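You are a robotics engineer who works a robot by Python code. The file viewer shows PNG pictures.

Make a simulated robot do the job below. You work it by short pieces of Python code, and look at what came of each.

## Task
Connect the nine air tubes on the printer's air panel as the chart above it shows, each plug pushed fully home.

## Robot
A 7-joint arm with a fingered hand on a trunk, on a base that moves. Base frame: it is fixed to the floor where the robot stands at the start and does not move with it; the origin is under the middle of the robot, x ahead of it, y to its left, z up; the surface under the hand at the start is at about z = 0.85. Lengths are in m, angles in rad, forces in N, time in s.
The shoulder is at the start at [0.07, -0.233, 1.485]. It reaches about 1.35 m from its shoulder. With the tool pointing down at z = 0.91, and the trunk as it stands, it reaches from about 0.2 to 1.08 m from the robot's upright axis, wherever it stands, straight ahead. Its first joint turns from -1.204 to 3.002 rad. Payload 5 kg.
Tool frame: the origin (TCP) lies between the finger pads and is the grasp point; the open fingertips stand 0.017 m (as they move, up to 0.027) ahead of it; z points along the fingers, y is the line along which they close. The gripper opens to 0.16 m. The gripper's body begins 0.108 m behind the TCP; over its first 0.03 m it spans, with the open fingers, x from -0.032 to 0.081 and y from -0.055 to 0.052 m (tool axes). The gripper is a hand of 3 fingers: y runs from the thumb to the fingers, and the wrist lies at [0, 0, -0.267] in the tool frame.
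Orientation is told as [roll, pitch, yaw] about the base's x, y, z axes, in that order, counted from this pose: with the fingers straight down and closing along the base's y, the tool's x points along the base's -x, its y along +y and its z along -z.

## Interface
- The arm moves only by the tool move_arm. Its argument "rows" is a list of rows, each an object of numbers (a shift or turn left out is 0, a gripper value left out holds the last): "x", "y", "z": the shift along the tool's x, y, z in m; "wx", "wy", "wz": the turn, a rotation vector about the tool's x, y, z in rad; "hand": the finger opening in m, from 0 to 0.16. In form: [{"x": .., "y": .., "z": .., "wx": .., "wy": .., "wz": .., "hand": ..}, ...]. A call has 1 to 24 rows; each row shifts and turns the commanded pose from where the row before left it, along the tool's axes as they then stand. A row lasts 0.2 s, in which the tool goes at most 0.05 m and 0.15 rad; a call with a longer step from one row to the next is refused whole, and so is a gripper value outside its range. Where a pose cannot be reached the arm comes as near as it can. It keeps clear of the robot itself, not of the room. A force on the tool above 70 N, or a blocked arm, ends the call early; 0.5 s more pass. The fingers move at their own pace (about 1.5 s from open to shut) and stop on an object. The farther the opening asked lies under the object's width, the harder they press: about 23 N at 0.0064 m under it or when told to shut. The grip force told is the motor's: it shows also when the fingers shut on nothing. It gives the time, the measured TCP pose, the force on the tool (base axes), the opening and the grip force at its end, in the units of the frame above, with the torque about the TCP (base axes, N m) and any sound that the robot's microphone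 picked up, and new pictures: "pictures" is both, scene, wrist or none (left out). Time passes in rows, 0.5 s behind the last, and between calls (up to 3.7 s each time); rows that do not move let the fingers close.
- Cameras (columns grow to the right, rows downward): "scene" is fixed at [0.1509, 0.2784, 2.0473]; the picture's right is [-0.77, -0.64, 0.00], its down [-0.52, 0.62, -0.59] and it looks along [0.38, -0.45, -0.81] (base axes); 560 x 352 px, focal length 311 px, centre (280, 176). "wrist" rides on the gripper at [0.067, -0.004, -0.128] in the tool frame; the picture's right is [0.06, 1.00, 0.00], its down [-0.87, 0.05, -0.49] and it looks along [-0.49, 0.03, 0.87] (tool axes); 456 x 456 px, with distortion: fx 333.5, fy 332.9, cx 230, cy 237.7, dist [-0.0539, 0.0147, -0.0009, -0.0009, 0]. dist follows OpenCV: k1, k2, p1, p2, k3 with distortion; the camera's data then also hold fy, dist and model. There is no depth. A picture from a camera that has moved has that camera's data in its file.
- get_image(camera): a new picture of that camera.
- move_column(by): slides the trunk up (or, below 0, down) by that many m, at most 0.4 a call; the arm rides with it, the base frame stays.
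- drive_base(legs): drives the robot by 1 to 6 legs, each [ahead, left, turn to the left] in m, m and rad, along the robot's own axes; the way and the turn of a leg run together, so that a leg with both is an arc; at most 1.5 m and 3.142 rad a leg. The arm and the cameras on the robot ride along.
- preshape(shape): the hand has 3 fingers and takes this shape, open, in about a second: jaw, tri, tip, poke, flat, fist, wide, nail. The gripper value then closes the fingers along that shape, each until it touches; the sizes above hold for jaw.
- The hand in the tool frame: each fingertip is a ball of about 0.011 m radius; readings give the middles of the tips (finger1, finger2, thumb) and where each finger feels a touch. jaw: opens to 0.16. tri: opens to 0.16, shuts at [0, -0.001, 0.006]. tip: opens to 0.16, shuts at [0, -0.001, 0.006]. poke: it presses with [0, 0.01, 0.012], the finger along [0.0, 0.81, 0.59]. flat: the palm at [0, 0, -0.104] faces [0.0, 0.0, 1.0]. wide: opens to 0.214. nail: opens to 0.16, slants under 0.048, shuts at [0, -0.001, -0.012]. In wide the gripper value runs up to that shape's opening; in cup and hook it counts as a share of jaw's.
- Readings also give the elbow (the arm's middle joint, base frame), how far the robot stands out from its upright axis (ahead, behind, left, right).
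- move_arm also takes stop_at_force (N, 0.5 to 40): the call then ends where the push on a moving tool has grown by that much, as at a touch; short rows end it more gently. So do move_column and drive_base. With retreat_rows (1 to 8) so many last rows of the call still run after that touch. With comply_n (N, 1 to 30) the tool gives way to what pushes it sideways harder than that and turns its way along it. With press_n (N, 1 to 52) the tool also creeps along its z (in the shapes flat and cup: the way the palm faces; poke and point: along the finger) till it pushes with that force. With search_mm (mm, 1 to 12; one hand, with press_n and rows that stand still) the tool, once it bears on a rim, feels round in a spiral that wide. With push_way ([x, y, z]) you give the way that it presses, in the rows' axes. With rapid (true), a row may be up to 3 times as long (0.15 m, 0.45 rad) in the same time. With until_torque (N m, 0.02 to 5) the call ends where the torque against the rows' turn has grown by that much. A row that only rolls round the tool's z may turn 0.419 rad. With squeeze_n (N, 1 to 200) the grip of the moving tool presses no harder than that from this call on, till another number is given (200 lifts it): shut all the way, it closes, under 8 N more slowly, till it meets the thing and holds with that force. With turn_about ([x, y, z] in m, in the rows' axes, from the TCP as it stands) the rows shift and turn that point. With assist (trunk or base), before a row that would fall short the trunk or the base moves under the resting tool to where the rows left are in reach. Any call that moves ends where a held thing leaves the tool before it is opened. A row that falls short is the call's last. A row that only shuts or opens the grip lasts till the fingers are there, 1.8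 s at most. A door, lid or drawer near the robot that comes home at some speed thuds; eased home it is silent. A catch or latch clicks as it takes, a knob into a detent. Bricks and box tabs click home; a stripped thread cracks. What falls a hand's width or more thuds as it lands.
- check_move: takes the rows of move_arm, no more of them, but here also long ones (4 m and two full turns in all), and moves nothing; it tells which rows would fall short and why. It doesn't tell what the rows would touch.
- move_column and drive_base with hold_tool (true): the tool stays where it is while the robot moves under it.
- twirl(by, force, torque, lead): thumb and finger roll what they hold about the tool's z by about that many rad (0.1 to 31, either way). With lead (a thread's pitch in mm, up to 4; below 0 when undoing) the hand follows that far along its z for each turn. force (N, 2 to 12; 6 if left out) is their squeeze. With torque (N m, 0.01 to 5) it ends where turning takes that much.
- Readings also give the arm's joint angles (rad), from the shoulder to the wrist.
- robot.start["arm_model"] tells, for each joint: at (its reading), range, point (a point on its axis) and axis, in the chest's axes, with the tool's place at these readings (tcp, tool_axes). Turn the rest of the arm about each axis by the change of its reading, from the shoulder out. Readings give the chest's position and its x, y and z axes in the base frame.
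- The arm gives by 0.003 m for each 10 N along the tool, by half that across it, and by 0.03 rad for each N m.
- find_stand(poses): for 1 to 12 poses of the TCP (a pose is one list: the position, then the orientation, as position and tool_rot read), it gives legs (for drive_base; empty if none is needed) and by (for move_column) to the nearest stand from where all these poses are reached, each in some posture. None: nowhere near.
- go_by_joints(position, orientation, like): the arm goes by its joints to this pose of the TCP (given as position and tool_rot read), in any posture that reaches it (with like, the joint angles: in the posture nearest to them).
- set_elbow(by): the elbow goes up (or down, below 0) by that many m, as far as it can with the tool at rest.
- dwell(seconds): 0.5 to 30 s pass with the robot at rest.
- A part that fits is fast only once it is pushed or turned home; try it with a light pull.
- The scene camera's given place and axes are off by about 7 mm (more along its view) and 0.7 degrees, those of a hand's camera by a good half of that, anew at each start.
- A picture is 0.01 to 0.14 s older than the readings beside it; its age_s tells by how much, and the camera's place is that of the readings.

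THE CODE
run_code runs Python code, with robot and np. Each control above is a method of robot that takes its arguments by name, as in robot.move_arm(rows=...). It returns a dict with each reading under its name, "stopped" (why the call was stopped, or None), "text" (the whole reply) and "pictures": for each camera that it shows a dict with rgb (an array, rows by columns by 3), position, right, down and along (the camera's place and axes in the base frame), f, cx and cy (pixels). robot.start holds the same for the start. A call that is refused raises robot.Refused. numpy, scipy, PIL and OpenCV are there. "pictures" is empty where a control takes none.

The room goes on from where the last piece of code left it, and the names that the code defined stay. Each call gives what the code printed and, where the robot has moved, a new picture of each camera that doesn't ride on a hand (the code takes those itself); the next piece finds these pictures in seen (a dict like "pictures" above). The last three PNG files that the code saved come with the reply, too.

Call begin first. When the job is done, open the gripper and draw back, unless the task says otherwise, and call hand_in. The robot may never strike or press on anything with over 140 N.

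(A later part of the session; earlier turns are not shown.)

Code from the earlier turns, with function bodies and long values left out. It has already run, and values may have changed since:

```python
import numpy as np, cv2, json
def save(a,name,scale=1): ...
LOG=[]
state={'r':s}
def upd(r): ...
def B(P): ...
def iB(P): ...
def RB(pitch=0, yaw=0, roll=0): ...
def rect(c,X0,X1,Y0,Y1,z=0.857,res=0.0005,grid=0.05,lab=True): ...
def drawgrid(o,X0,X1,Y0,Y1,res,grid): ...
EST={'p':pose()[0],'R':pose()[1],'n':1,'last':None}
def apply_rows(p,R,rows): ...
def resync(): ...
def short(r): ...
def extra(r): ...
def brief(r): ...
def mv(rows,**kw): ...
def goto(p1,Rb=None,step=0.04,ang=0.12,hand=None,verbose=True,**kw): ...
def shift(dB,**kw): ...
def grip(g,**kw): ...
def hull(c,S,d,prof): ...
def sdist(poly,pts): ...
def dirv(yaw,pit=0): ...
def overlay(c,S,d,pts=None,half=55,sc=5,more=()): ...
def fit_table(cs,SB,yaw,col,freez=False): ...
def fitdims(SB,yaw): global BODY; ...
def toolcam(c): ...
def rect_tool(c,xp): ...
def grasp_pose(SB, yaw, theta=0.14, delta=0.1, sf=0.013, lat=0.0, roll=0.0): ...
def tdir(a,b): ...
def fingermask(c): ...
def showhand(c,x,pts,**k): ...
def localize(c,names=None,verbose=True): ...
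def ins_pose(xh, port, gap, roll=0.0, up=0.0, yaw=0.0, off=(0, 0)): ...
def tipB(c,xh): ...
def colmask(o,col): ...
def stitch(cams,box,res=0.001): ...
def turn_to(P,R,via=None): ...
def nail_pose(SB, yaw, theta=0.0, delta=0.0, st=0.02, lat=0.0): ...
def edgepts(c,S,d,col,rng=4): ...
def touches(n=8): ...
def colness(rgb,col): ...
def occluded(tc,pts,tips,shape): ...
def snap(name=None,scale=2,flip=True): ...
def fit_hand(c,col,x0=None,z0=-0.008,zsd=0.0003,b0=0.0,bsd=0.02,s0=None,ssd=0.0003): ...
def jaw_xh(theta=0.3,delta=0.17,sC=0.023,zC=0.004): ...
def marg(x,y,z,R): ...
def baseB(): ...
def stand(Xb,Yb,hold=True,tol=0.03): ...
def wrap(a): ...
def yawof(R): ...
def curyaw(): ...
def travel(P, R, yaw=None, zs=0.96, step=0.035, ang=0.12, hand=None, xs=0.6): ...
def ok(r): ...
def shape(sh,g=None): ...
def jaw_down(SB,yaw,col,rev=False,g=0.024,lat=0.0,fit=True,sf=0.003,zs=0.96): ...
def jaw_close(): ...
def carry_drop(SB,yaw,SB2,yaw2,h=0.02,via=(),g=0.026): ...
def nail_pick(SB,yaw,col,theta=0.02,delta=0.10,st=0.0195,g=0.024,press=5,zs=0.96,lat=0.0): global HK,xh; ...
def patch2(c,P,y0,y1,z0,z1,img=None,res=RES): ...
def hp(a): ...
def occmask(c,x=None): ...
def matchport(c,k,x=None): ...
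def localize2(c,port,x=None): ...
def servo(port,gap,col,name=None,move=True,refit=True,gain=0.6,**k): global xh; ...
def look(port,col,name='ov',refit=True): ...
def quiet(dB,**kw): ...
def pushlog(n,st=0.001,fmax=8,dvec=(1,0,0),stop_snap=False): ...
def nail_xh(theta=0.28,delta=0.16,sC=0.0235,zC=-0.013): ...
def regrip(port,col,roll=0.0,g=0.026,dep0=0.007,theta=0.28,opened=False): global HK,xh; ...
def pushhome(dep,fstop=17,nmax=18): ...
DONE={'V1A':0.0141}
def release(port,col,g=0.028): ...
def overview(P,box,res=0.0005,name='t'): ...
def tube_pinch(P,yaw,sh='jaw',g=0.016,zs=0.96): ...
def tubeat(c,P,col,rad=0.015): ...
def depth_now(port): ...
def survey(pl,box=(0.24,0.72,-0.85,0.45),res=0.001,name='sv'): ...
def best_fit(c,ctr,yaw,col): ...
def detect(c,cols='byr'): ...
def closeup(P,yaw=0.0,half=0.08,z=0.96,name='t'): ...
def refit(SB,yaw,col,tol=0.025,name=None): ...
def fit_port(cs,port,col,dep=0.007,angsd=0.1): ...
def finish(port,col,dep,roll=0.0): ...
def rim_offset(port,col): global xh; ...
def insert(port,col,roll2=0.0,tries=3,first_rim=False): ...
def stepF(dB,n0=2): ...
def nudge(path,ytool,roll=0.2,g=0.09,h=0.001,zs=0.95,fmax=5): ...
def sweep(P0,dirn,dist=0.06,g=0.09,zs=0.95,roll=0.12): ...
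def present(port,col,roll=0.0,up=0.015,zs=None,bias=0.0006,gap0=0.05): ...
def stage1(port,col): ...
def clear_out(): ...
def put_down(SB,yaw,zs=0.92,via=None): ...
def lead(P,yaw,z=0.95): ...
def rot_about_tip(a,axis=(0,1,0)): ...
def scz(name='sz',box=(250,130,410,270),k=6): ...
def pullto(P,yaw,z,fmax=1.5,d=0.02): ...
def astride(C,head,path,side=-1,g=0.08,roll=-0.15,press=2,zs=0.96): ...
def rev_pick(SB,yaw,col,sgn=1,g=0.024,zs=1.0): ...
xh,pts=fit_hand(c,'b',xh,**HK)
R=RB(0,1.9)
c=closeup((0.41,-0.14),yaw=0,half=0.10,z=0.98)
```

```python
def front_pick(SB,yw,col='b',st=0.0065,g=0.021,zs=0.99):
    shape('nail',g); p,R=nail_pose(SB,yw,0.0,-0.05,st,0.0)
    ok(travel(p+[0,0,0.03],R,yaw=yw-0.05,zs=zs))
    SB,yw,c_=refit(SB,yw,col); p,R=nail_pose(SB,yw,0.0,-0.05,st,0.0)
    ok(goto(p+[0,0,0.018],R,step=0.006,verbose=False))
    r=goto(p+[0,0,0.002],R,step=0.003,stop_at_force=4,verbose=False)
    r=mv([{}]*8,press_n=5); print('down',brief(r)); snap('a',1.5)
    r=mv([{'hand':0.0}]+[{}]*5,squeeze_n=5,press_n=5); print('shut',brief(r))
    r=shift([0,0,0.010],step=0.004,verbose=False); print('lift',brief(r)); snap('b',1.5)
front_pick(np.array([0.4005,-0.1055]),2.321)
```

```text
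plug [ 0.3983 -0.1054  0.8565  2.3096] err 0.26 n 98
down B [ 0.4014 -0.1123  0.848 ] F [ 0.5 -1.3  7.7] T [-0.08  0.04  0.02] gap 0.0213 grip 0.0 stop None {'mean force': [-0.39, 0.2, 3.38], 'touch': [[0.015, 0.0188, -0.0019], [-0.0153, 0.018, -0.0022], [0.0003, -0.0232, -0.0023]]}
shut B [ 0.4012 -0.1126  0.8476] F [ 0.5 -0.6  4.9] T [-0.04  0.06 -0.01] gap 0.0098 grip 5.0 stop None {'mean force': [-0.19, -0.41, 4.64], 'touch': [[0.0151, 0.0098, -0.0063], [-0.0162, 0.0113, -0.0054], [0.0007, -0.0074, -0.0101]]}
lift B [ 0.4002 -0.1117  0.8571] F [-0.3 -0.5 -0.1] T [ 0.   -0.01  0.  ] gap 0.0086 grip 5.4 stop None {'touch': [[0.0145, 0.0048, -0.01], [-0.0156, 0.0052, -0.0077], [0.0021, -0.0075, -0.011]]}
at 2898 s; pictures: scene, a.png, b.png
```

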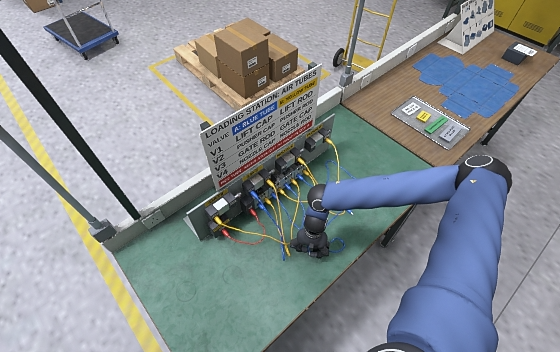

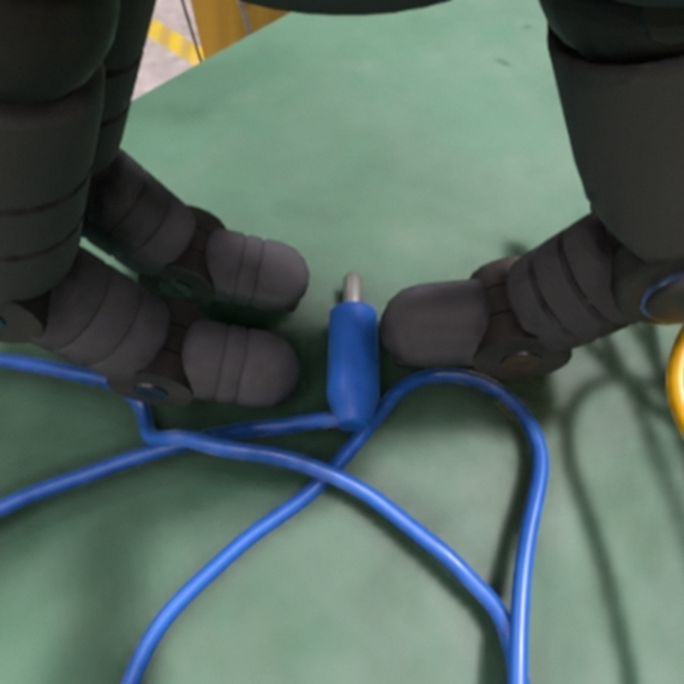

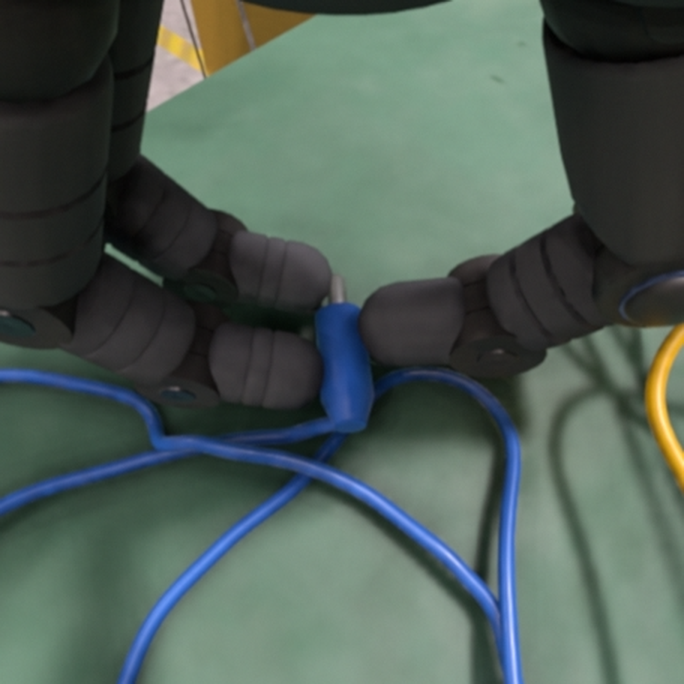

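```python
lead((0.375,-0.08),2.1,z=0.865); lead((0.345,-0.03),1.9,z=0.86)
r=goto(B([0.345,-0.028,0.8505]),step=0.003,stop_at_force=3,verbose=False); grip(0.028); shift([0,0,0.10],step=0.02,verbose=False)
shape('jaw',0.16); c=closeup((0.37,-0.10),yaw=0,half=0.13,z=1.02); print(detect(c,'b'))
```

```text
lead [ 0.374 -0.08   0.863] [-0.2 -0.5 -0.2] 0.0086 5.0 True
lead [ 0.346 -0.03   0.859] [-0.8 -0.3  0.6] 0.0086 4.9 True
[('b', array([ 0.6725, -0.0464]), -2.973, 0.78), ('b', array([ 0.3454, -0.0215]), 1.888, 0.16)]
at 2910 s; pictures: scene, t.png
```

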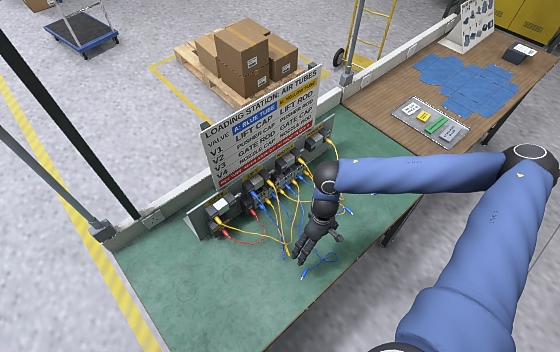

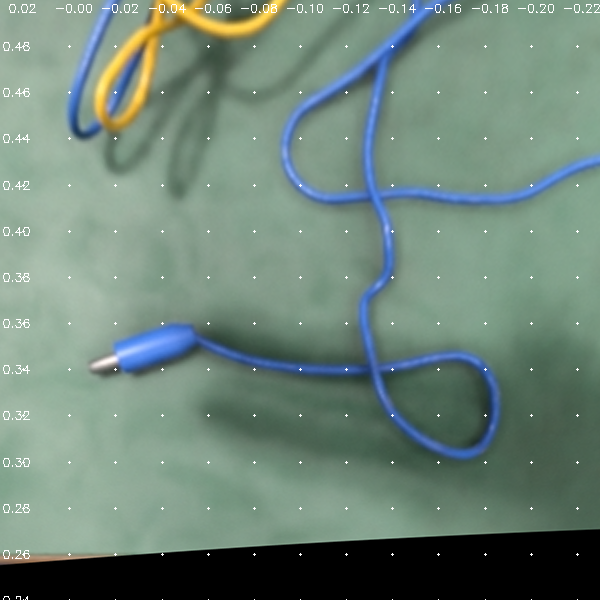

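```python
nail_pick((0.3454,-0.0215),1.888,'b',st=0.020,zs=1.0)
lead((0.31,-0.03),2.3,z=0.92)
lead((0.265,-0.13),3.1,z=0.95)
stand(-0.10,0.27)
lead((0.27,-0.28),3.45,z=0.96)
scz('sz',box=(250,160,410,300)); print(state['r']['joint angles'])
```

```text
plug [ 0.3451 -0.0231  0.8565  1.8881] err 0.29 n 94
plug [ 0.3444 -0.0209  0.8565  1.8879] err 0.28 n 115
down B [ 0.3475 -0.0442  0.8487] F [ 0.5 -0.   6.3] T [-0.05  0.   -0.02] gap 0.0236 grip 0.0 stop None {'mean force': [-0.07, -0.29, 3.93], 'touch': [[0.0201, 0.0172, -0.0025], [-0.0102, 0.0157, -0.0006], [0.0021, -0.0231, -0.0008]]}
shut B [ 0.3479 -0.0432  0.8486] F [1.5 0.4 5.8] T [0.01 0.01 0.01] gap 0.0085 grip 5.2 stop None {'mean force': [-0.59, -0.27, 5.4], 'touch': [[0.0139, 0.0051, -0.0054], [-0.0153, 0.0116, -0.0037], [0.0011, -0.0126, -0.0068]]}
on bench [-0.0195  0.     -0.0083  0.1341  0.0288]
lift B [ 0.3491 -0.0431  0.8617] F [ 0.8  0.5 -0.7] T [ 0.01  0.04 -0.03] gap 0.0068 grip 5.7 stop None {'touch': [[0.0113, 0.0009, -0.0094], [-0.0161, 0.0065, -0.009], [0.0019, -0.0081, -0.0102]]}
lifted [-0.0196  0.0002 -0.0079  0.0883  0.0274]
lead [ 0.308 -0.03   0.918] [-0.4 -0.1 -0.7] 0.0068 5.1 True
lead [ 0.265 -0.13   0.95 ] [ 0.  -0.1  1.2] 0.0067 4.9 True
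base [-0.097  0.274] tool [ 0.266 -0.127  0.952] None [] [0.654, 1.353, -1.241, 2.398, -1.297, -0.534, -2.149]
lead [ 0.272 -0.279  0.96 ] [0.1 1.3 0.2] 0.0065 4.7 True
[0.585, 1.628, -1.223, 2.248, -1.018, -0.347, -2.902]
at 2938 s; pictures: scene, ov.png, sz.png
```

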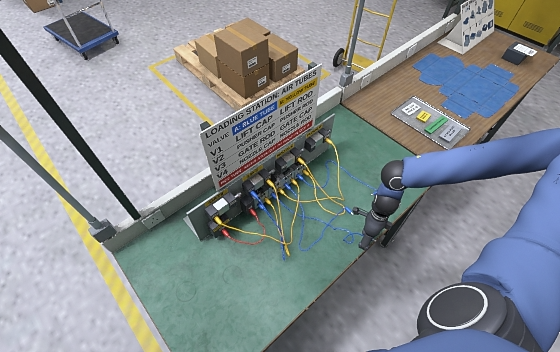

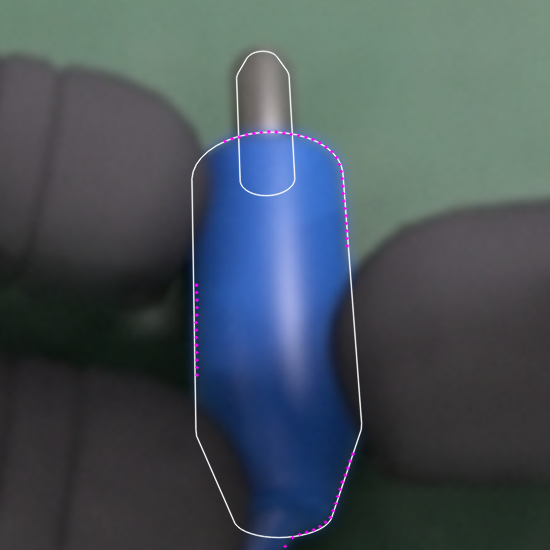

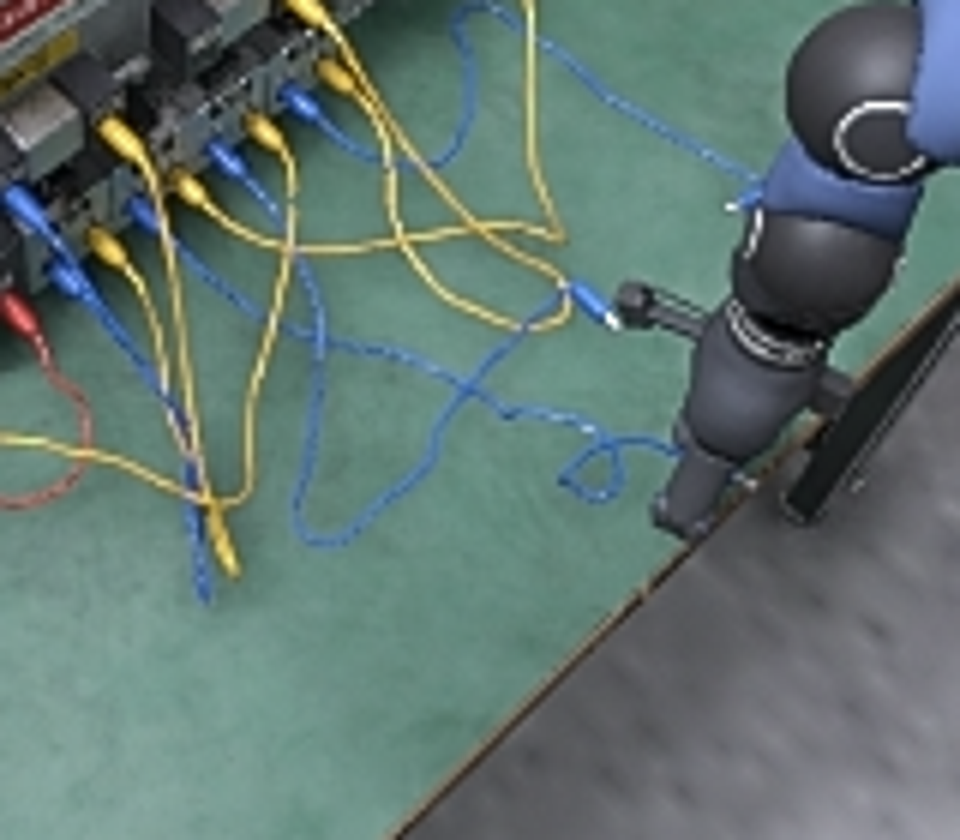

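```python
lead((0.30,-0.38),3.2,z=0.95)
stand(-0.09,0.02); print(state['r']['joint angles'])
lead((0.31,-0.48),3.5,z=0.94)
scz('sz',box=(270,140,430,280))
pullto((0.30,-0.58),3.5,0.92,d=0.015,fmax=1.2)
scz('sz2',box=(270,140,430,280)); print(state['r']['joint angles'])
```

```text
lead [ 0.3   -0.381  0.949] [ 0.7  0.3 -0.7] 0.0065 4.9 True
base [-0.095  0.017] tool [ 0.299 -0.378  0.95 ] None [] [0.644, 1.314, -1.19, 2.353, -1.335, -0.52, -2.251]
[0.644, 1.314, -1.19, 2.353, -1.335, -0.52, -2.251]
lead [ 0.311 -0.48   0.939] [-1.2 -0.8  0.4] 0.0064 4.9 True
[ 0.309 -0.494  0.938] [ 0.1  0.1 -0.4] 0.0064 [True, True, True]
[ 0.308 -0.509  0.934] [ 0.1 -0.   0. ] 0.0064 [True, True, True]
[ 0.305 -0.522  0.933] [-0.   0.1 -0.2] 0.0064 [True, True, True]
[ 0.305 -0.537  0.927] [ 0.2  0.2 -0.2] 0.0064 [True, True, True]
[ 0.303 -0.552  0.927] [ 0.4  0.1 -0.3] 0.0064 [True, True, True]
B [ 0.3032 -0.5518  0.9266] F [-0.1  0.3  0.1] T [0.01 0.03 0.03] gap 0.0064 grip 5.1 stop None {'touch': [[0.012, 0.0003, -0.0096], [-0.0161, 0.0053, -0.0088], [0.0012, -0.0087, -0.0112]], 'out of reach, approached as far as the arm can': 'row 1 (row 1: joint 7 at its end (1 is at the shoulder); short by 0.006 m and 0.0 rad)'}
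[ 0.303 -0.552  0.927] [ 0.1  0.2 -0.4] 0.0064 [True, True, True]
B [ 0.3033 -0.5518  0.9266] F [ 0.7 -0.4 -0.3] T [ 0.01 -0.02 -0.03] gap 0.0064 grip 4.5 stop None {'touch': [[0.0126, 0.0016, -0.0104], [-0.0168, 0.0049, -0.0084], [0.0019, -0.0096, -0.0105]], 'out of reach, approached as far as the arm can': 'row 1 (row 1: joint 7 at its end (1 is at the shoulder); short by 0.006 m and 0.0 rad)'}
[ 0.303 -0.552  0.927] [-0.2  0.2 -0.4] 0.0064 [True, True, True]
[0.75, 1.559, -1.426, 2.122, -0.983, -0.351, -3.014]
at 2964 s; pictures: scene, sz.png, sz2.png
```

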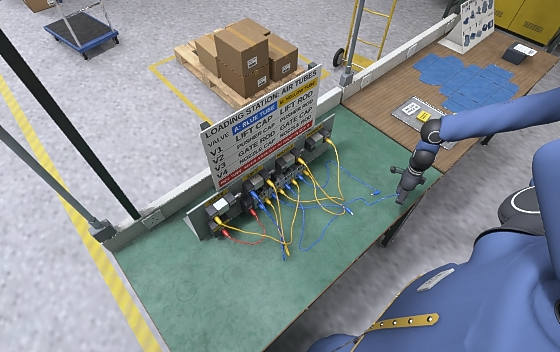

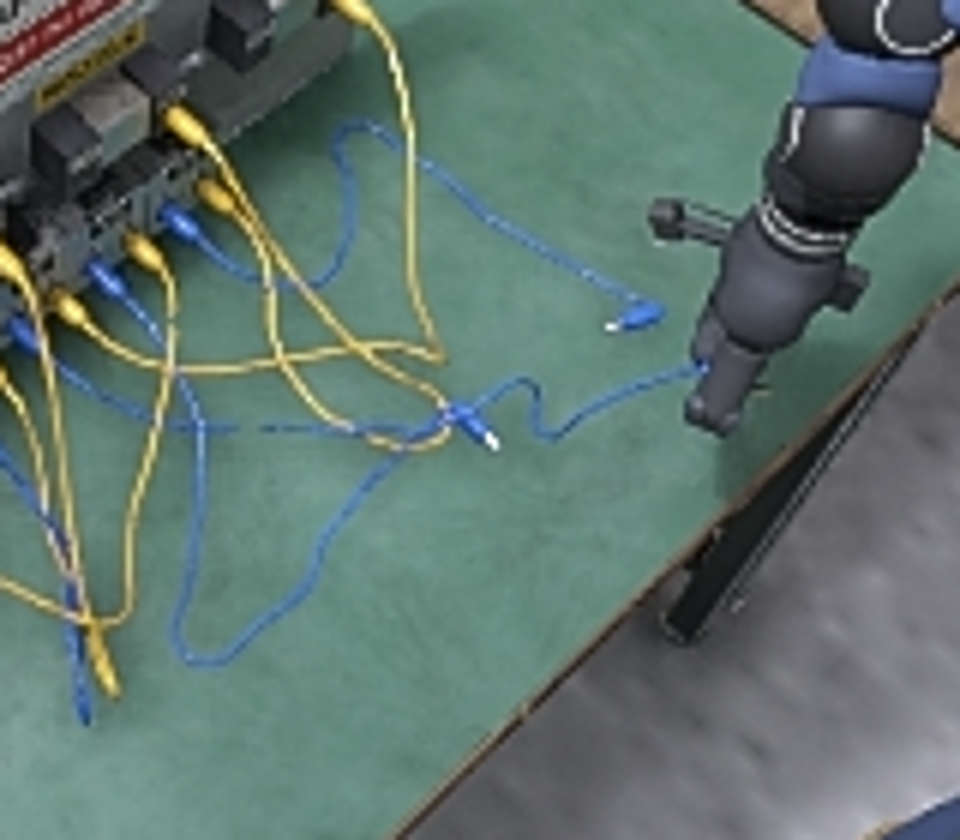

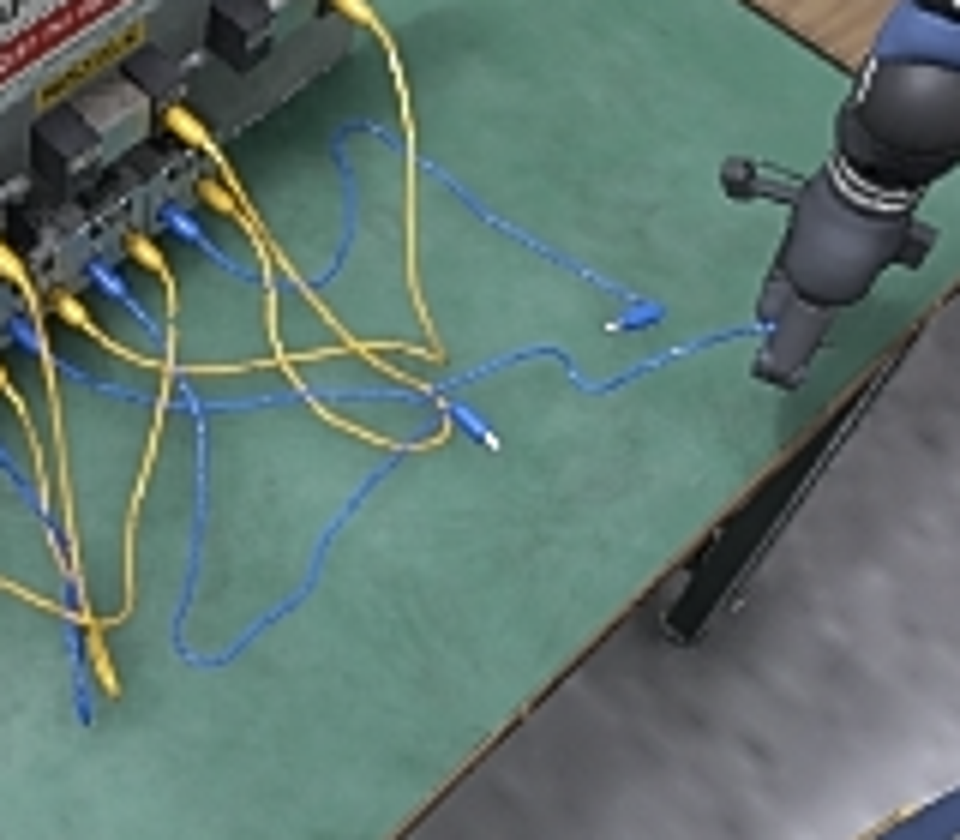

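```python
stand(-0.09,-0.12)
pullto((0.30,-0.62),3.45,0.90,d=0.01,fmax=1.3)
scz('sz2',box=(270,140,430,280)); print(state['r']['joint angles'])
```

```text
base [-0.095  0.017] tool [ 0.303 -0.552  0.927] None ['cut short: leg 1'] [0.75, 1.559, -1.426, 2.122, -0.983, -0.351, -3.014]
[ 0.303 -0.559  0.923] [0.2 0.1 0.1] 0.0059 [True, True, True]
[0.742, 1.569, -1.431, 2.112, -0.953, -0.34, -3.002]
at 2967 s; pictures: scene, sz2.png
```

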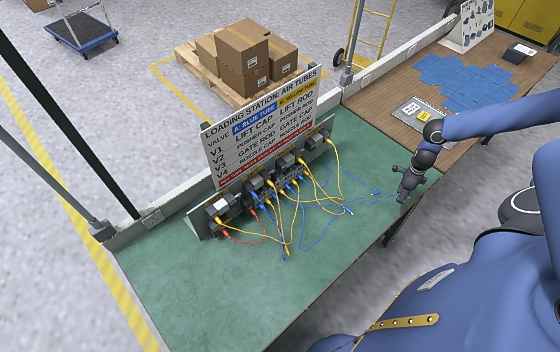

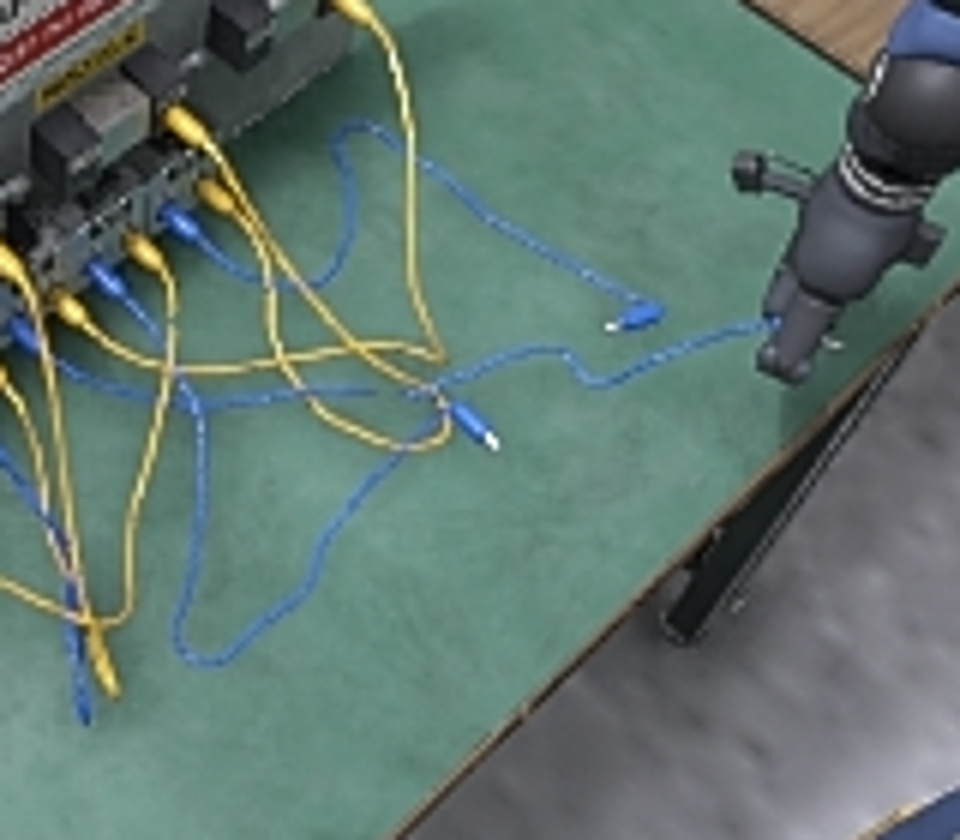

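```python
lead((0.325,-0.585),3.3,z=0.89); lead((0.33,-0.595),3.3,z=0.863)
r=goto(B([0.33,-0.595,0.8505]),step=0.003,stop_at_force=3,verbose=False); grip(0.03); shift([0,0,0.16],step=0.02,verbose=False)
shape('jaw',0.16)
ok(travel(B([0.38,-0.53,1.03]),RB(0,0.0),yaw=0,zs=1.03))
stand(-0.08,0.14)
r=upd(robot.set_elbow(by=-0.08)); resync(); print(r['joint angles'],np.round(iB(r['elbow']),3),r['stopped'])
c=snap(); save(rect(c,0.25,0.60,-0.72,-0.32,z=0.8565,res=0.0005,grid=0.02),'t1.png'); print(detect(c,'b'))
```

```text
lead [ 0.324 -0.585  0.891] [ 0.2 -0.2  0.3] 0.0056 3.6 True
lead [ 0.329 -0.595  0.863] [ 0.  -0.1  0.2] 0.0056 3.6 True
base [-0.076  0.147] tool [ 0.379 -0.529  1.03 ] None [] [0.726, 1.663, -1.127, 2.005, -1.176, -0.103, 0.356]
[1.005, 1.67, -1.333, 2.021, -1.251, -0.094, 0.361] [-0.004 -0.647  1.53 ] None
[('b', array([ 0.4086, -0.37  ]), 3.097, 0.54), ('b', array([ 0.4021, -0.5223]), 1.196, 0.42), ('b', array([ 0.3423, -0.5725]), -1.974, 0.13)]
at 2992 s; pictures: scene, t1.png
```

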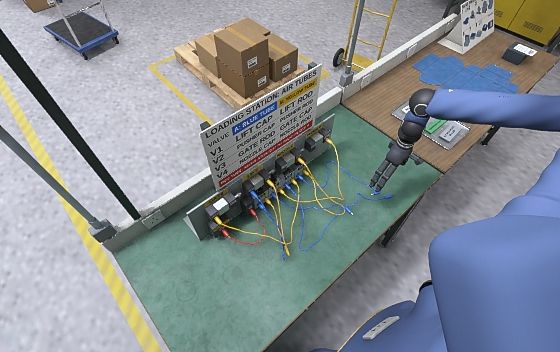

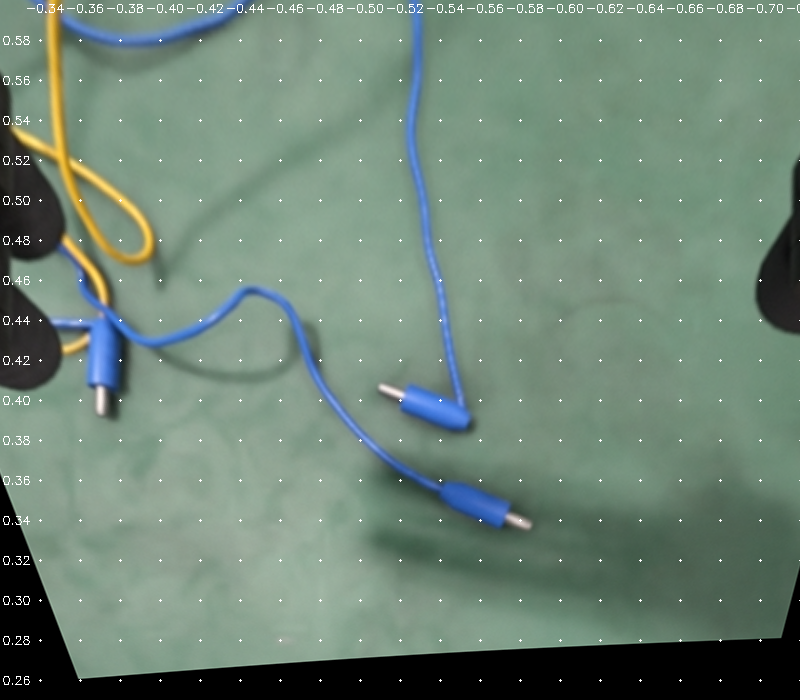

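```python
C=np.array([0.3423,-0.5725])-0.014*dirv(-1.974)[:2]; n=dirv(-1.974-np.pi/2)[:2]
astride(C,-1.974,[(C+0.016*n,-1.974),(C+0.033*n,-1.974)],side=1,zs=0.99,press=2,roll=-0.18)
shape('jaw',0.16); c=closeup((0.35,-0.54),yaw=0,half=0.09,z=0.98); print(detect(c,'b'))
```

```text
height -0.0022 B [ 0.3287 -0.6034  0.8793] F [0.3 0.  1.1] T [ 0.07 -0.01 -0.01] gap 0.0801 grip 0.1 stop None {'mean force': [-0.03, -0.04, 1.6], 'touch': [[0.0069, 0.0507, 0.0103], [-0.0069, 0.0515, 0.0106], None]}
-0.0028 B [ 0.3156 -0.5971  0.8787] F [ 1.6 -0.3  1.9] T [ 0.08 -0.09 -0.06] gap 0.0802 grip 0.0 stop None {'touch': [[0.0068, 0.0511, 0.0108], [-0.0071, 0.0511, 0.0109], None]}
-0.0029 B [ 0.298  -0.5924  0.8786] F [0.3 0.2 2.2] T [ 0.07 -0.06  0.  ] gap 0.0802 grip 0.1 stop None {'touch': [[0.0064, 0.0518, 0.0109], [-0.0068, 0.0512, 0.0113], None]}
[('b', array([ 0.4024, -0.5227]), 1.195, 0.4), ('b', array([ 0.3128, -0.5584]), -2.092, 0.11)]
at 3010 s; pictures: scene, t.png
```

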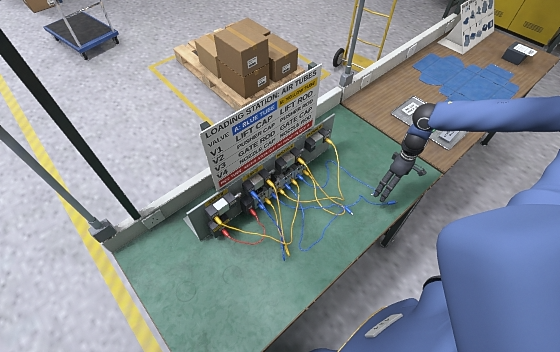

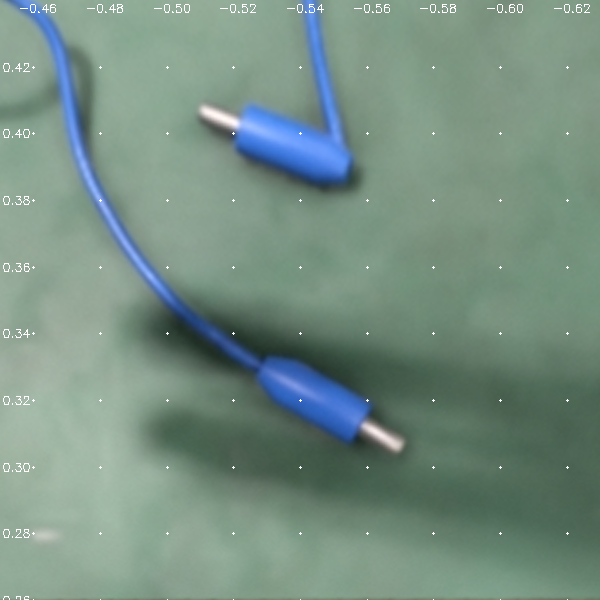

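```python
def insert(port,col,roll2=0.0,tries=3):
    for t in range(tries):
        dep=stage1(port,col)
        if dep>0.004:
            F=iB(mv([{}]*4)['mean force']); hist=[]
            for i in range(6):
                if -F[0]>4.8: break
                r,F=stepF([0.0007,0,0],n0=1); hist.append(round(float(-F[0]),1))
                if r.get('heard'): hist.append(r['heard'])
            c=localize2(snap(),port,xh); xx,S,d,ov=fit_port([c],port,col,dep=0.007,angsd=0.04); dep=xx[0]; save(ov[0],'ov.png')
            print('more',hist,'depth',np.round(xx,4),'F',np.round(F,1))
            if dep>0.0062 and -F[0]>4: return finish(port,col,dep,roll=roll2)
            print('stuck part way / not gripped by the seal'); return False
        if dep>0.003: print('stuck part way'); return False
        e=rim_offset(port,col)
        if np.linalg.norm(e)>0.006: print('far off'); return False
        stepF([-0.0035,0,0],n0=0); stepF([0,-0.9*e[1],-0.9*e[2]],n0=0)
    return False
def finish(port,col,dep,roll=0.0):
    F=iB(state['r'].get('mean force',state['r']['force']))
    if F[0]<-2: stepF([F[0]/4000,0,0],n0=1)
    dep=regrip(port,col,roll=roll,dep0=dep)
    t=state['r'].get('touch')
    if not t or sum(q is not None for q in t)<2: snap('h2'); print('NOT HELD'); return False
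    if pushhome(dep): release(port,col); return True
    snap('h2'); print('NO SNAP'); return False
nail_pick((0.3128,-0.5584),-2.092,'b',st=0.020,zs=0.98)
```

```text
plug [ 0.3133 -0.5592  0.8565 -2.0938] err 0.18 n 93
plug [ 0.3128 -0.5592  0.8565 -2.0955] err 0.14 n 113
down B [ 0.3253 -0.5398  0.8491] F [ 1.7 -1.5  4.1] T [ 0.04 -0.08 -0.02] gap 0.0247 grip 0.0 stop None {'mean force': [0.05, -0.68, 3.79], 'touch': [[0.0192, 0.0181, -0.0016], None, [0.0002, -0.024, -0.0021]]}
shut B [ 0.3247 -0.5394  0.8466] F [-0.1 -0.7  3.4] T [-0.01 -0.01  0.  ] gap 0.0106 grip 4.7 stop None {'mean force': [0.43, -0.42, 4.45], 'touch': [[0.0151, 0.0124, -0.0053], [-0.0145, 0.0078, -0.0085], [-0.0005, -0.0097, -0.0092]]}
on bench [-0.0166 -0.002  -0.0085 -0.1188  0.0254]
lift B [ 0.326  -0.54    0.8624] F [-0.   0.3 -0.3] T [ 0.01 -0.01  0.01] gap 0.0097 grip 5.0 stop None {'touch': [[0.0132, 0.006, -0.0096], [-0.0134, 0.0057, -0.0107], [-0.0013, -0.0085, -0.0106]]}
lifted [-0.0167 -0.002  -0.0078 -0.1166  0.0263]
at 3026 s; pictures: scene, ov.png
```

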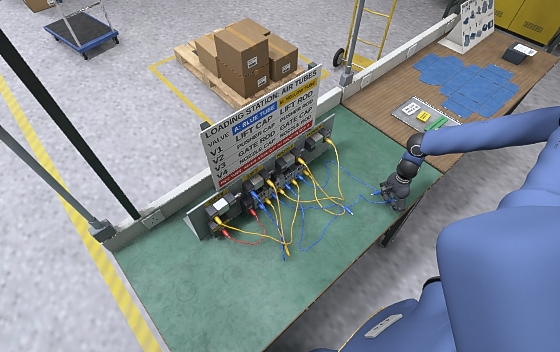

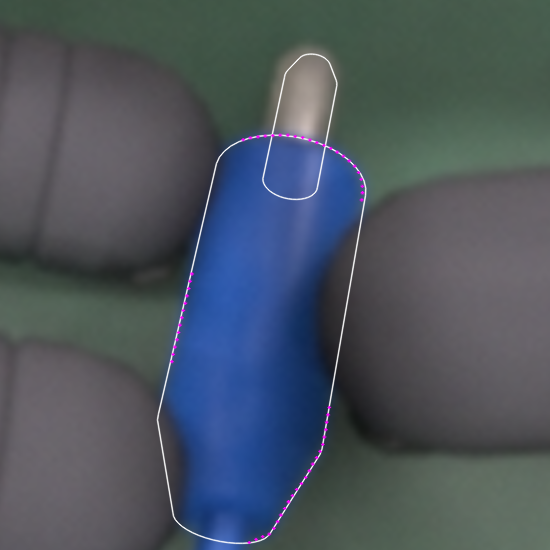

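```python
p_=iB(EST['p']); r=goto(B([p_[0]+0.003,p_[1]+0.005,0.8505]),step=0.003,stop_at_force=3,verbose=False); grip(0.026); shift([0,0,0.04],step=0.01,verbose=False)
c=snap(); ds=[d for d in detect(c,'b') if np.linalg.norm(d[1]-[0.315,-0.555])<0.03]; print(ds)
nail_pick(ds[0][1],ds[0][2],'b',st=0.0205,zs=0.92)
```

```text
[('b', array([ 0.3205, -0.551 ]), -2.135, 0.17)]
plug [ 0.3206 -0.5497  0.8565 -2.1345] err 0.19 n 92
plug [ 0.3203 -0.5514  0.8565 -2.1382] err 0.14 n 111
down B [ 0.3345 -0.5327  0.8485] F [-0.8  0.1  3.5] T [ 0.03 -0.15 -0.04] gap 0.024 grip 0.1 stop None {'mean force': [-0.1, -0.24, 3.23], 'touch': [[0.0206, 0.0167, -0.0025], [-0.0098, 0.0161, -0.0011], [0.0006, -0.0235, -0.0018]]}
shut B [ 0.3338 -0.534   0.8476] F [ 1.  -0.8  3.1] T [-0.01 -0.07  0.  ] gap 0.0099 grip 4.7 stop None {'mean force': [0.57, -0.29, 4.8], 'touch': [[0.0132, 0.0119, -0.0054], [-0.0135, 0.0082, -0.0076], [-0.0011, -0.0089, -0.0101]]}
on bench [-0.0203 -0.0029 -0.0083 -0.1716  0.0297]
lift B [ 0.3327 -0.5335  0.8627] F [ 0.5 -0.3 -0.4] T [-0.02 -0.   -0.02] gap 0.0092 grip 4.9 stop None {'touch': [[0.013, 0.0058, -0.0109], [-0.0143, 0.0038, -0.0102], [-0.0001, -0.0067, -0.0116]]}
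lifted [-0.0204 -0.0029 -0.0075 -0.1728  0.0297]
at 3040 s; pictures: scene, ov.png
```

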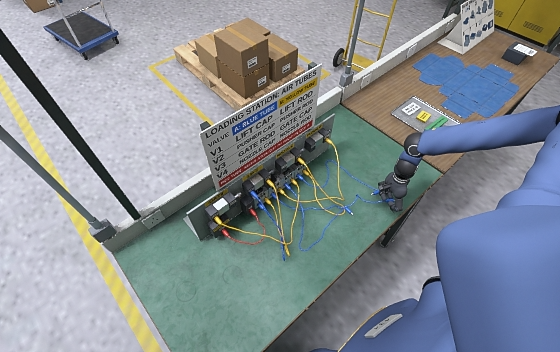

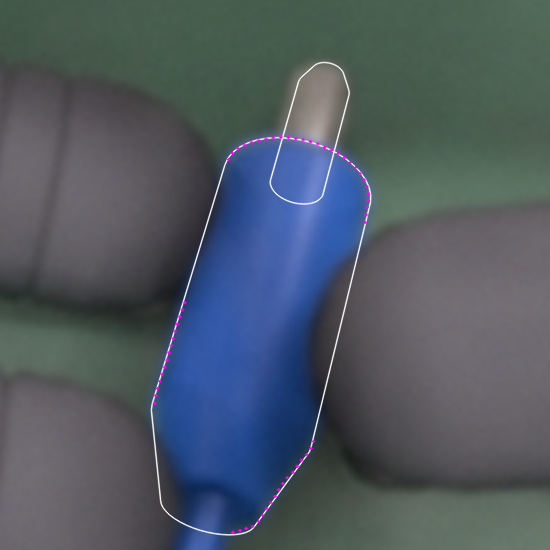

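```python
lead((0.35,-0.52),-1.7,z=0.93)
lead((0.42,-0.48),-0.8,z=1.0)
lead((0.50,-0.43),0.0,z=1.04)
c=snap('a',1.5); scz()
stand(-0.08,0.10)
k=present('PC','b',roll=0.0,zs=1.03,up=0.0)
```

```text
lead [ 0.349 -0.52   0.928] [-0.1  0.8 -0.2] 0.0092 4.9 True
lead [ 0.419 -0.479  0.999] [ 0.7 -0.  -0.5] 0.0092 4.9 True
lead [ 0.5   -0.43   1.039] [ 0.1 -0.3  0.1] 0.0092 4.9 True
base [-0.08  0.1 ] tool [ 0.5   -0.43   1.041] None [] [1.023, 1.328, -1.201, 1.991, -1.475, -0.19, 0.651]
at standoff F [0.3 0.1 0.2] [1.323, 1.171, -1.583, 1.794, -1.333, -0.164, 0.447]
n 1 0.96 xh [-0.0205 -0.0029 -0.0076 -0.1711  0.0306] tip-port mm [-48.8  -0.8  -0.5] dir [ 1.     0.003 -0.005] gap 0.0091
n 1 0.93 xh [-0.0204 -0.0028 -0.0075 -0.1713  0.0279] tip-port mm [-16.6   0.6   1. ] dir [ 1.    -0.004  0.003] gap 0.0078
n 1 0.93 xh [-0.0204 -0.0027 -0.0076 -0.1601  0.0274] tip-port mm [-5.9 -0.8  1.1] dir [1.    0.007 0.003] gap 0.0077
n 1 0.91 xh [-0.0204 -0.0027 -0.0076 -0.1592  0.0278] tip-port mm [-3.7 -0.1  1. ] dir [ 1.    -0.     0.001] gap 0.0077
at 3061 s; pictures: scene, a.png, sz.png, i1.png
```

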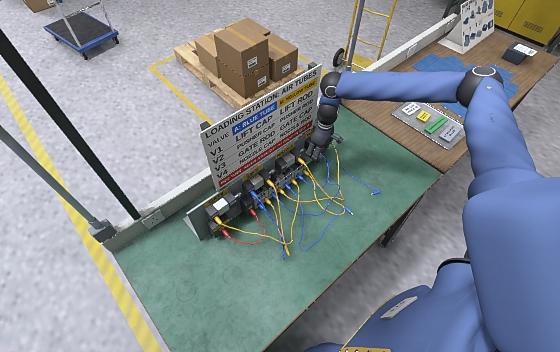

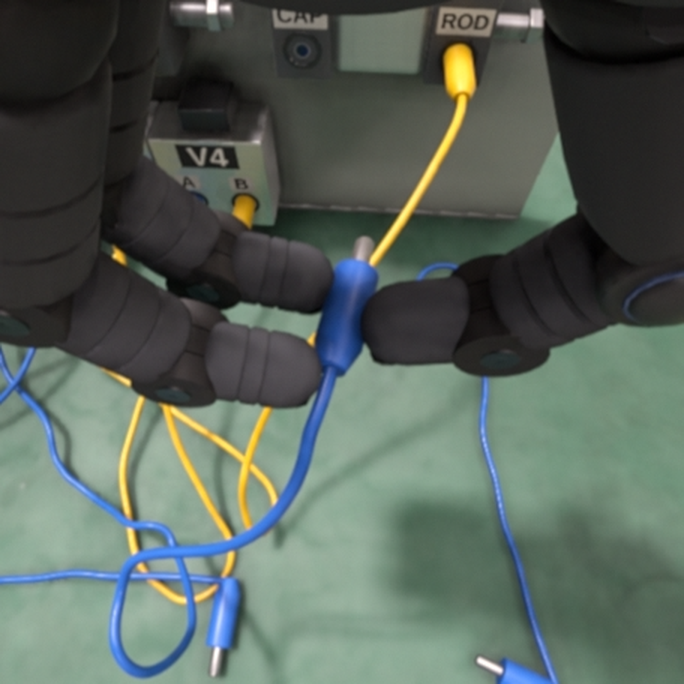

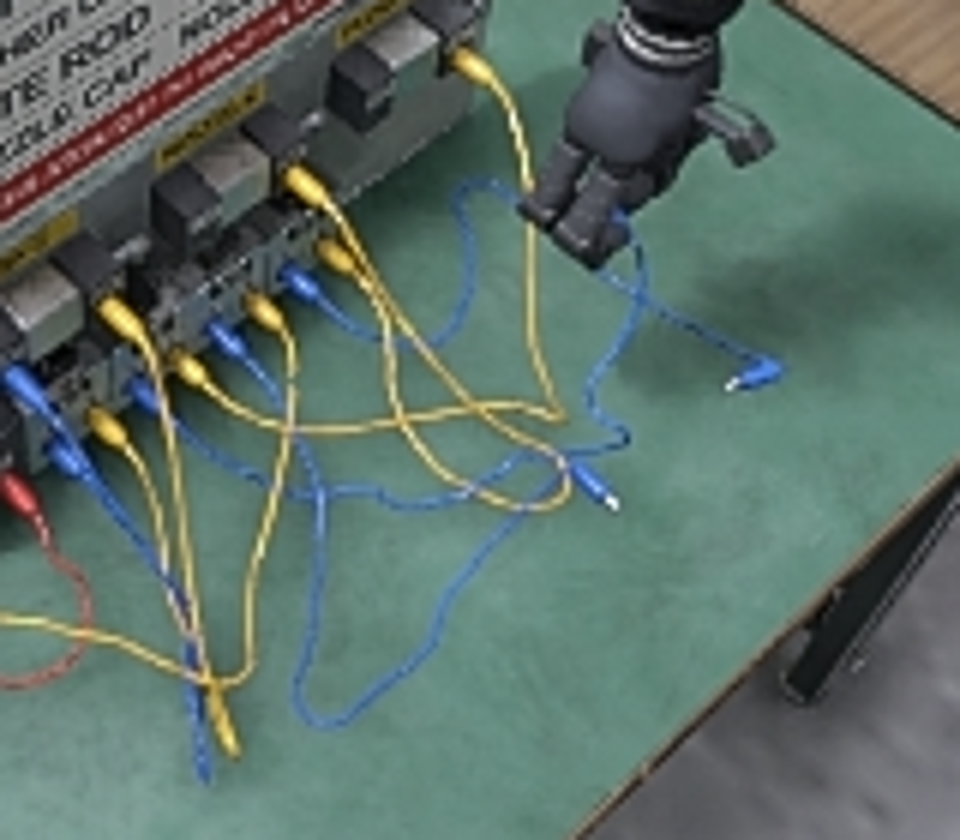

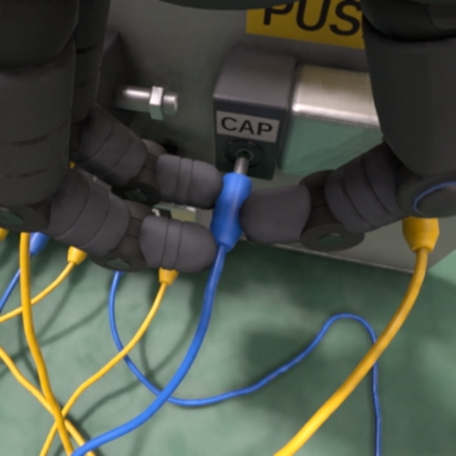

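```python
res=insert('PC','b',0.0); print(res, DONE.get('PC'))
```

```text
stage1 -0.3:-0.3 -0.5:-0.6 0.5:-0.0 1.9:0.4 2.2:0.3 3.4:1.1 4.6:1.8 5.1:2.6 5.5:2.9 6.4:4.3 7.7:2.8 | F [-2.8 -0.  -0. ] T [-0.01 -0.02  0.01] 0.0076 None
in by [ 0.0077  0.0086  0.01    0.0001 -0.    ] 0.95
more [2.8, 3.8, 5.2] depth [ 0.0086  0.0043  0.006   0.     -0.    ] F [-5.2 -0.2  0.3]
sits 1 0.93 [ 0.009   0.0047  0.0018  0.0002 -0.0001]
regrip B [ 0.6609 -0.3964  1.0038] F [-0.1 -0.1  0.4] T [ 0.   -0.03 -0.07] gap 0.0034 grip 16.4 stop None {'mean force': [-0.18, -0.72, 0.47], 'touch': [[0.0118, 0.0034, -0.0142], [-0.0139, 0.0019, -0.0108], [-0.0007, -0.0101, -0.0133]]}
push 2.9 5.1 6.3 7.4 9.3 10.4 9.6 10.9 13.5 13.7 17.4 18.3 22.1 22.8 26.5 | moved 4.0 mm [-26.5   0.5  -0.3] [-0.01 -0.29  0.08] [[0.0116, 0.0031, -0.0155], [-0.0192, 0.0039, -0.0063], [-0.0003, -0.0092, -0.0132]]
NO SNAP
False None
at 3099 s; pictures: scene, ov.png, ov2.png, h2.png
```

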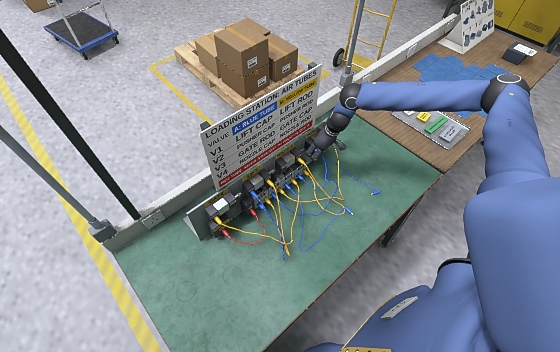

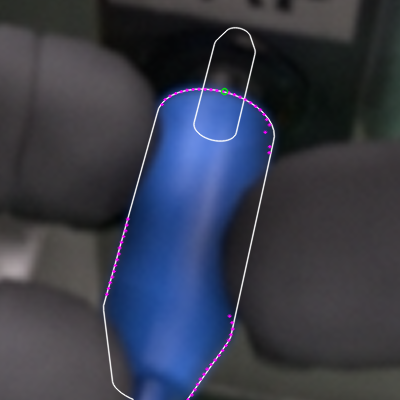

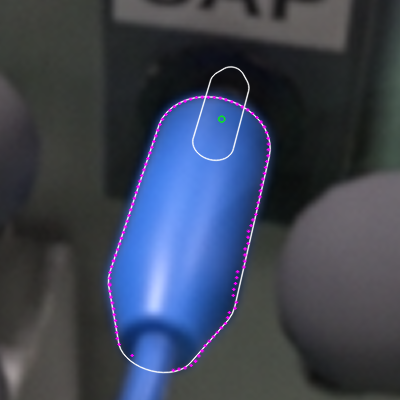

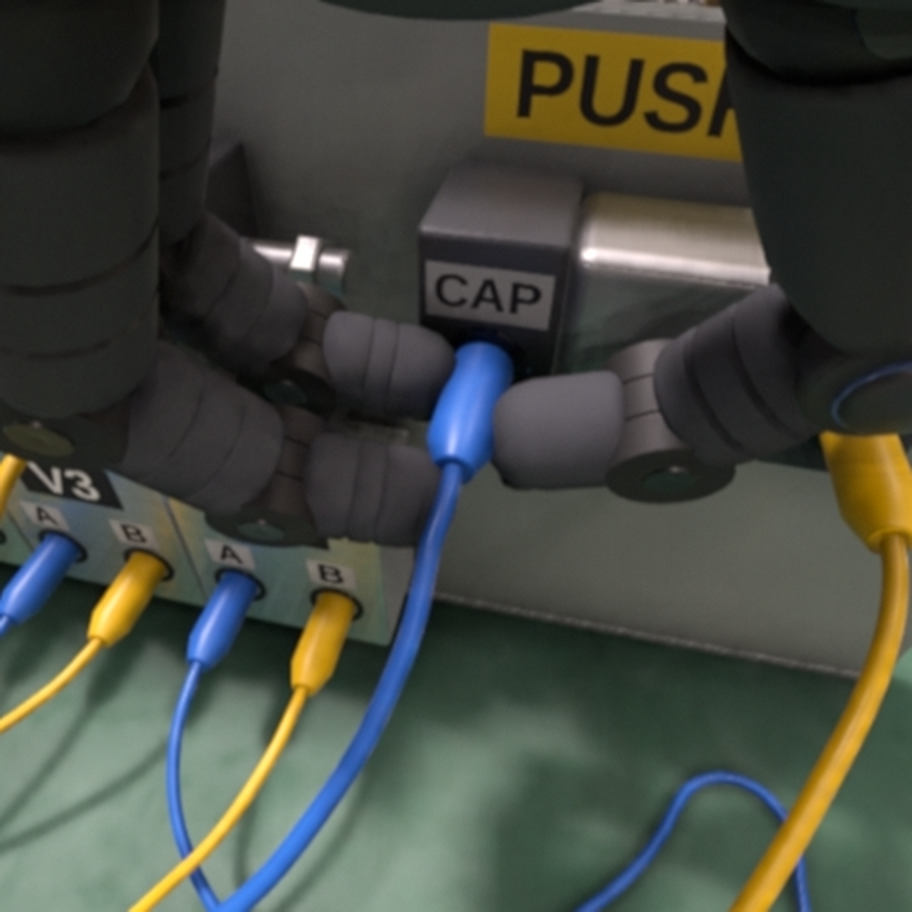

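```python
print([(r.get('clock'),r.get('heard')) for r in LOG[-80:] if r.get('heard')])
r=mv([{'hand':0.028},{},{}]); resync()
r=goto(EST['p']-EST['R'][:,2]*0.02+B([-0.004,0,0]),step=0.008,verbose=False)
c=localize2(snap(),'PC'); xx,S,d,ov=fit_port([c],'PC','b',dep=0.012,angsd=0.02); print(np.round(xx,4),c['msc']); save(ov[0],'ov2.png')
```

```text
[]
[ 0.0137 -0.0061 -0.007   0.0003 -0.    ] 0.74
at 3101 s; pictures: scene, ov2.png
```

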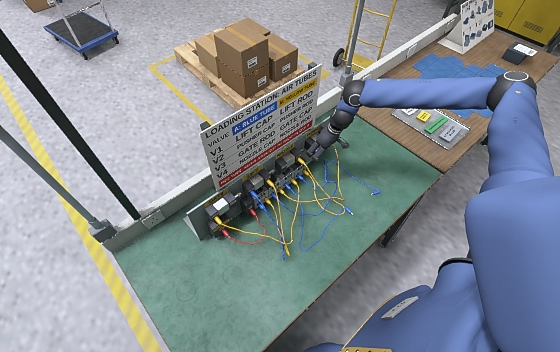

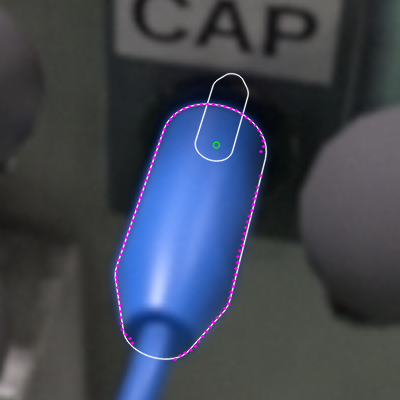

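```python
x2=nail_xh(0.28)
p,R=ins_pose(x2,'PC',-0.0105,roll=0.0,up=0.015); r=goto(p-0.006*R[:,2],R,step=0.004,ang=0.04,stop_at_force=4,verbose=False)
c=localize2(snap(),'PC',x2); EST['p']=EST['p']+0.6*(c['tool'][0]-EST['p'])
r=goto(p,R,step=0.002,stop_at_force=4,verbose=False)
r=mv([{'hand':0.0}]+[{}]*4,squeeze_n=8); r=mv([{}]*4,squeeze_n=30); print('regrip',brief(r)); snap('a',1.5)
x0=iB(state['r']['position'])[0]; hist=[]; F=iB(r['mean force'])
for i in range(14):
    lat=np.clip(F[1:]*0.00015,-0.0005,0.0005); r,F=stepF([0.001,lat[0],lat[1]],n0=1); hist.append('%.1f@%.1f%s'%(-F[0],(iB(r['position'])[0]-x0)*1000,'*'+r['heard'] if r.get('heard') else ''))
    if -F[0]>21: break
print(hist,r.get('touch'))
for i in range(8):
    if F[0]>-2.5: break
    r,F=stepF([max(F[0]/4000,-0.003)-0.0003,0,0],n0=1)
print(brief(r))
```

```text
regrip B [ 0.6624 -0.3966  1.0023] F [ 0.2  0.9 -0.1] T [ 0.   -0.02  0.06] gap 0.0026 grip 22.7 stop None {'mean force': [0.06, 0.78, 0.27], 'touch': [[0.0092, 0.0022, -0.0158], [-0.0144, 0.0026, -0.0104], [-0.0015, -0.0085, -0.0144]]}
['2.8@0.2', '5.1@0.3', '7.2@0.4', '7.9@0.4', '9.1@0.7*snap', '9.6@1.3', '11.1@1.6', '15.0@1.8', '17.6@2.9', '19.8@3.0', '22.7@3.3'] [[0.0088, 0.0029, -0.016], [-0.0135, 0.0009, -0.0103], [-0.0019, -0.009, -0.0142]]
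B [ 0.665  -0.3969  1.0015] F [-2.1 -1.3  0. ] T [ 0.03 -0.03  0.04] gap 0.0021 grip 24.1 stop None {'mean force': [-1.81, -1.41, -0.08], 'touch': [[0.0092, 0.0021, -0.0157], [-0.0142, 0.0013, -0.0111], [-0.0019, -0.0092, -0.0143]]}
at 3117 s; pictures: scene, a.png
```

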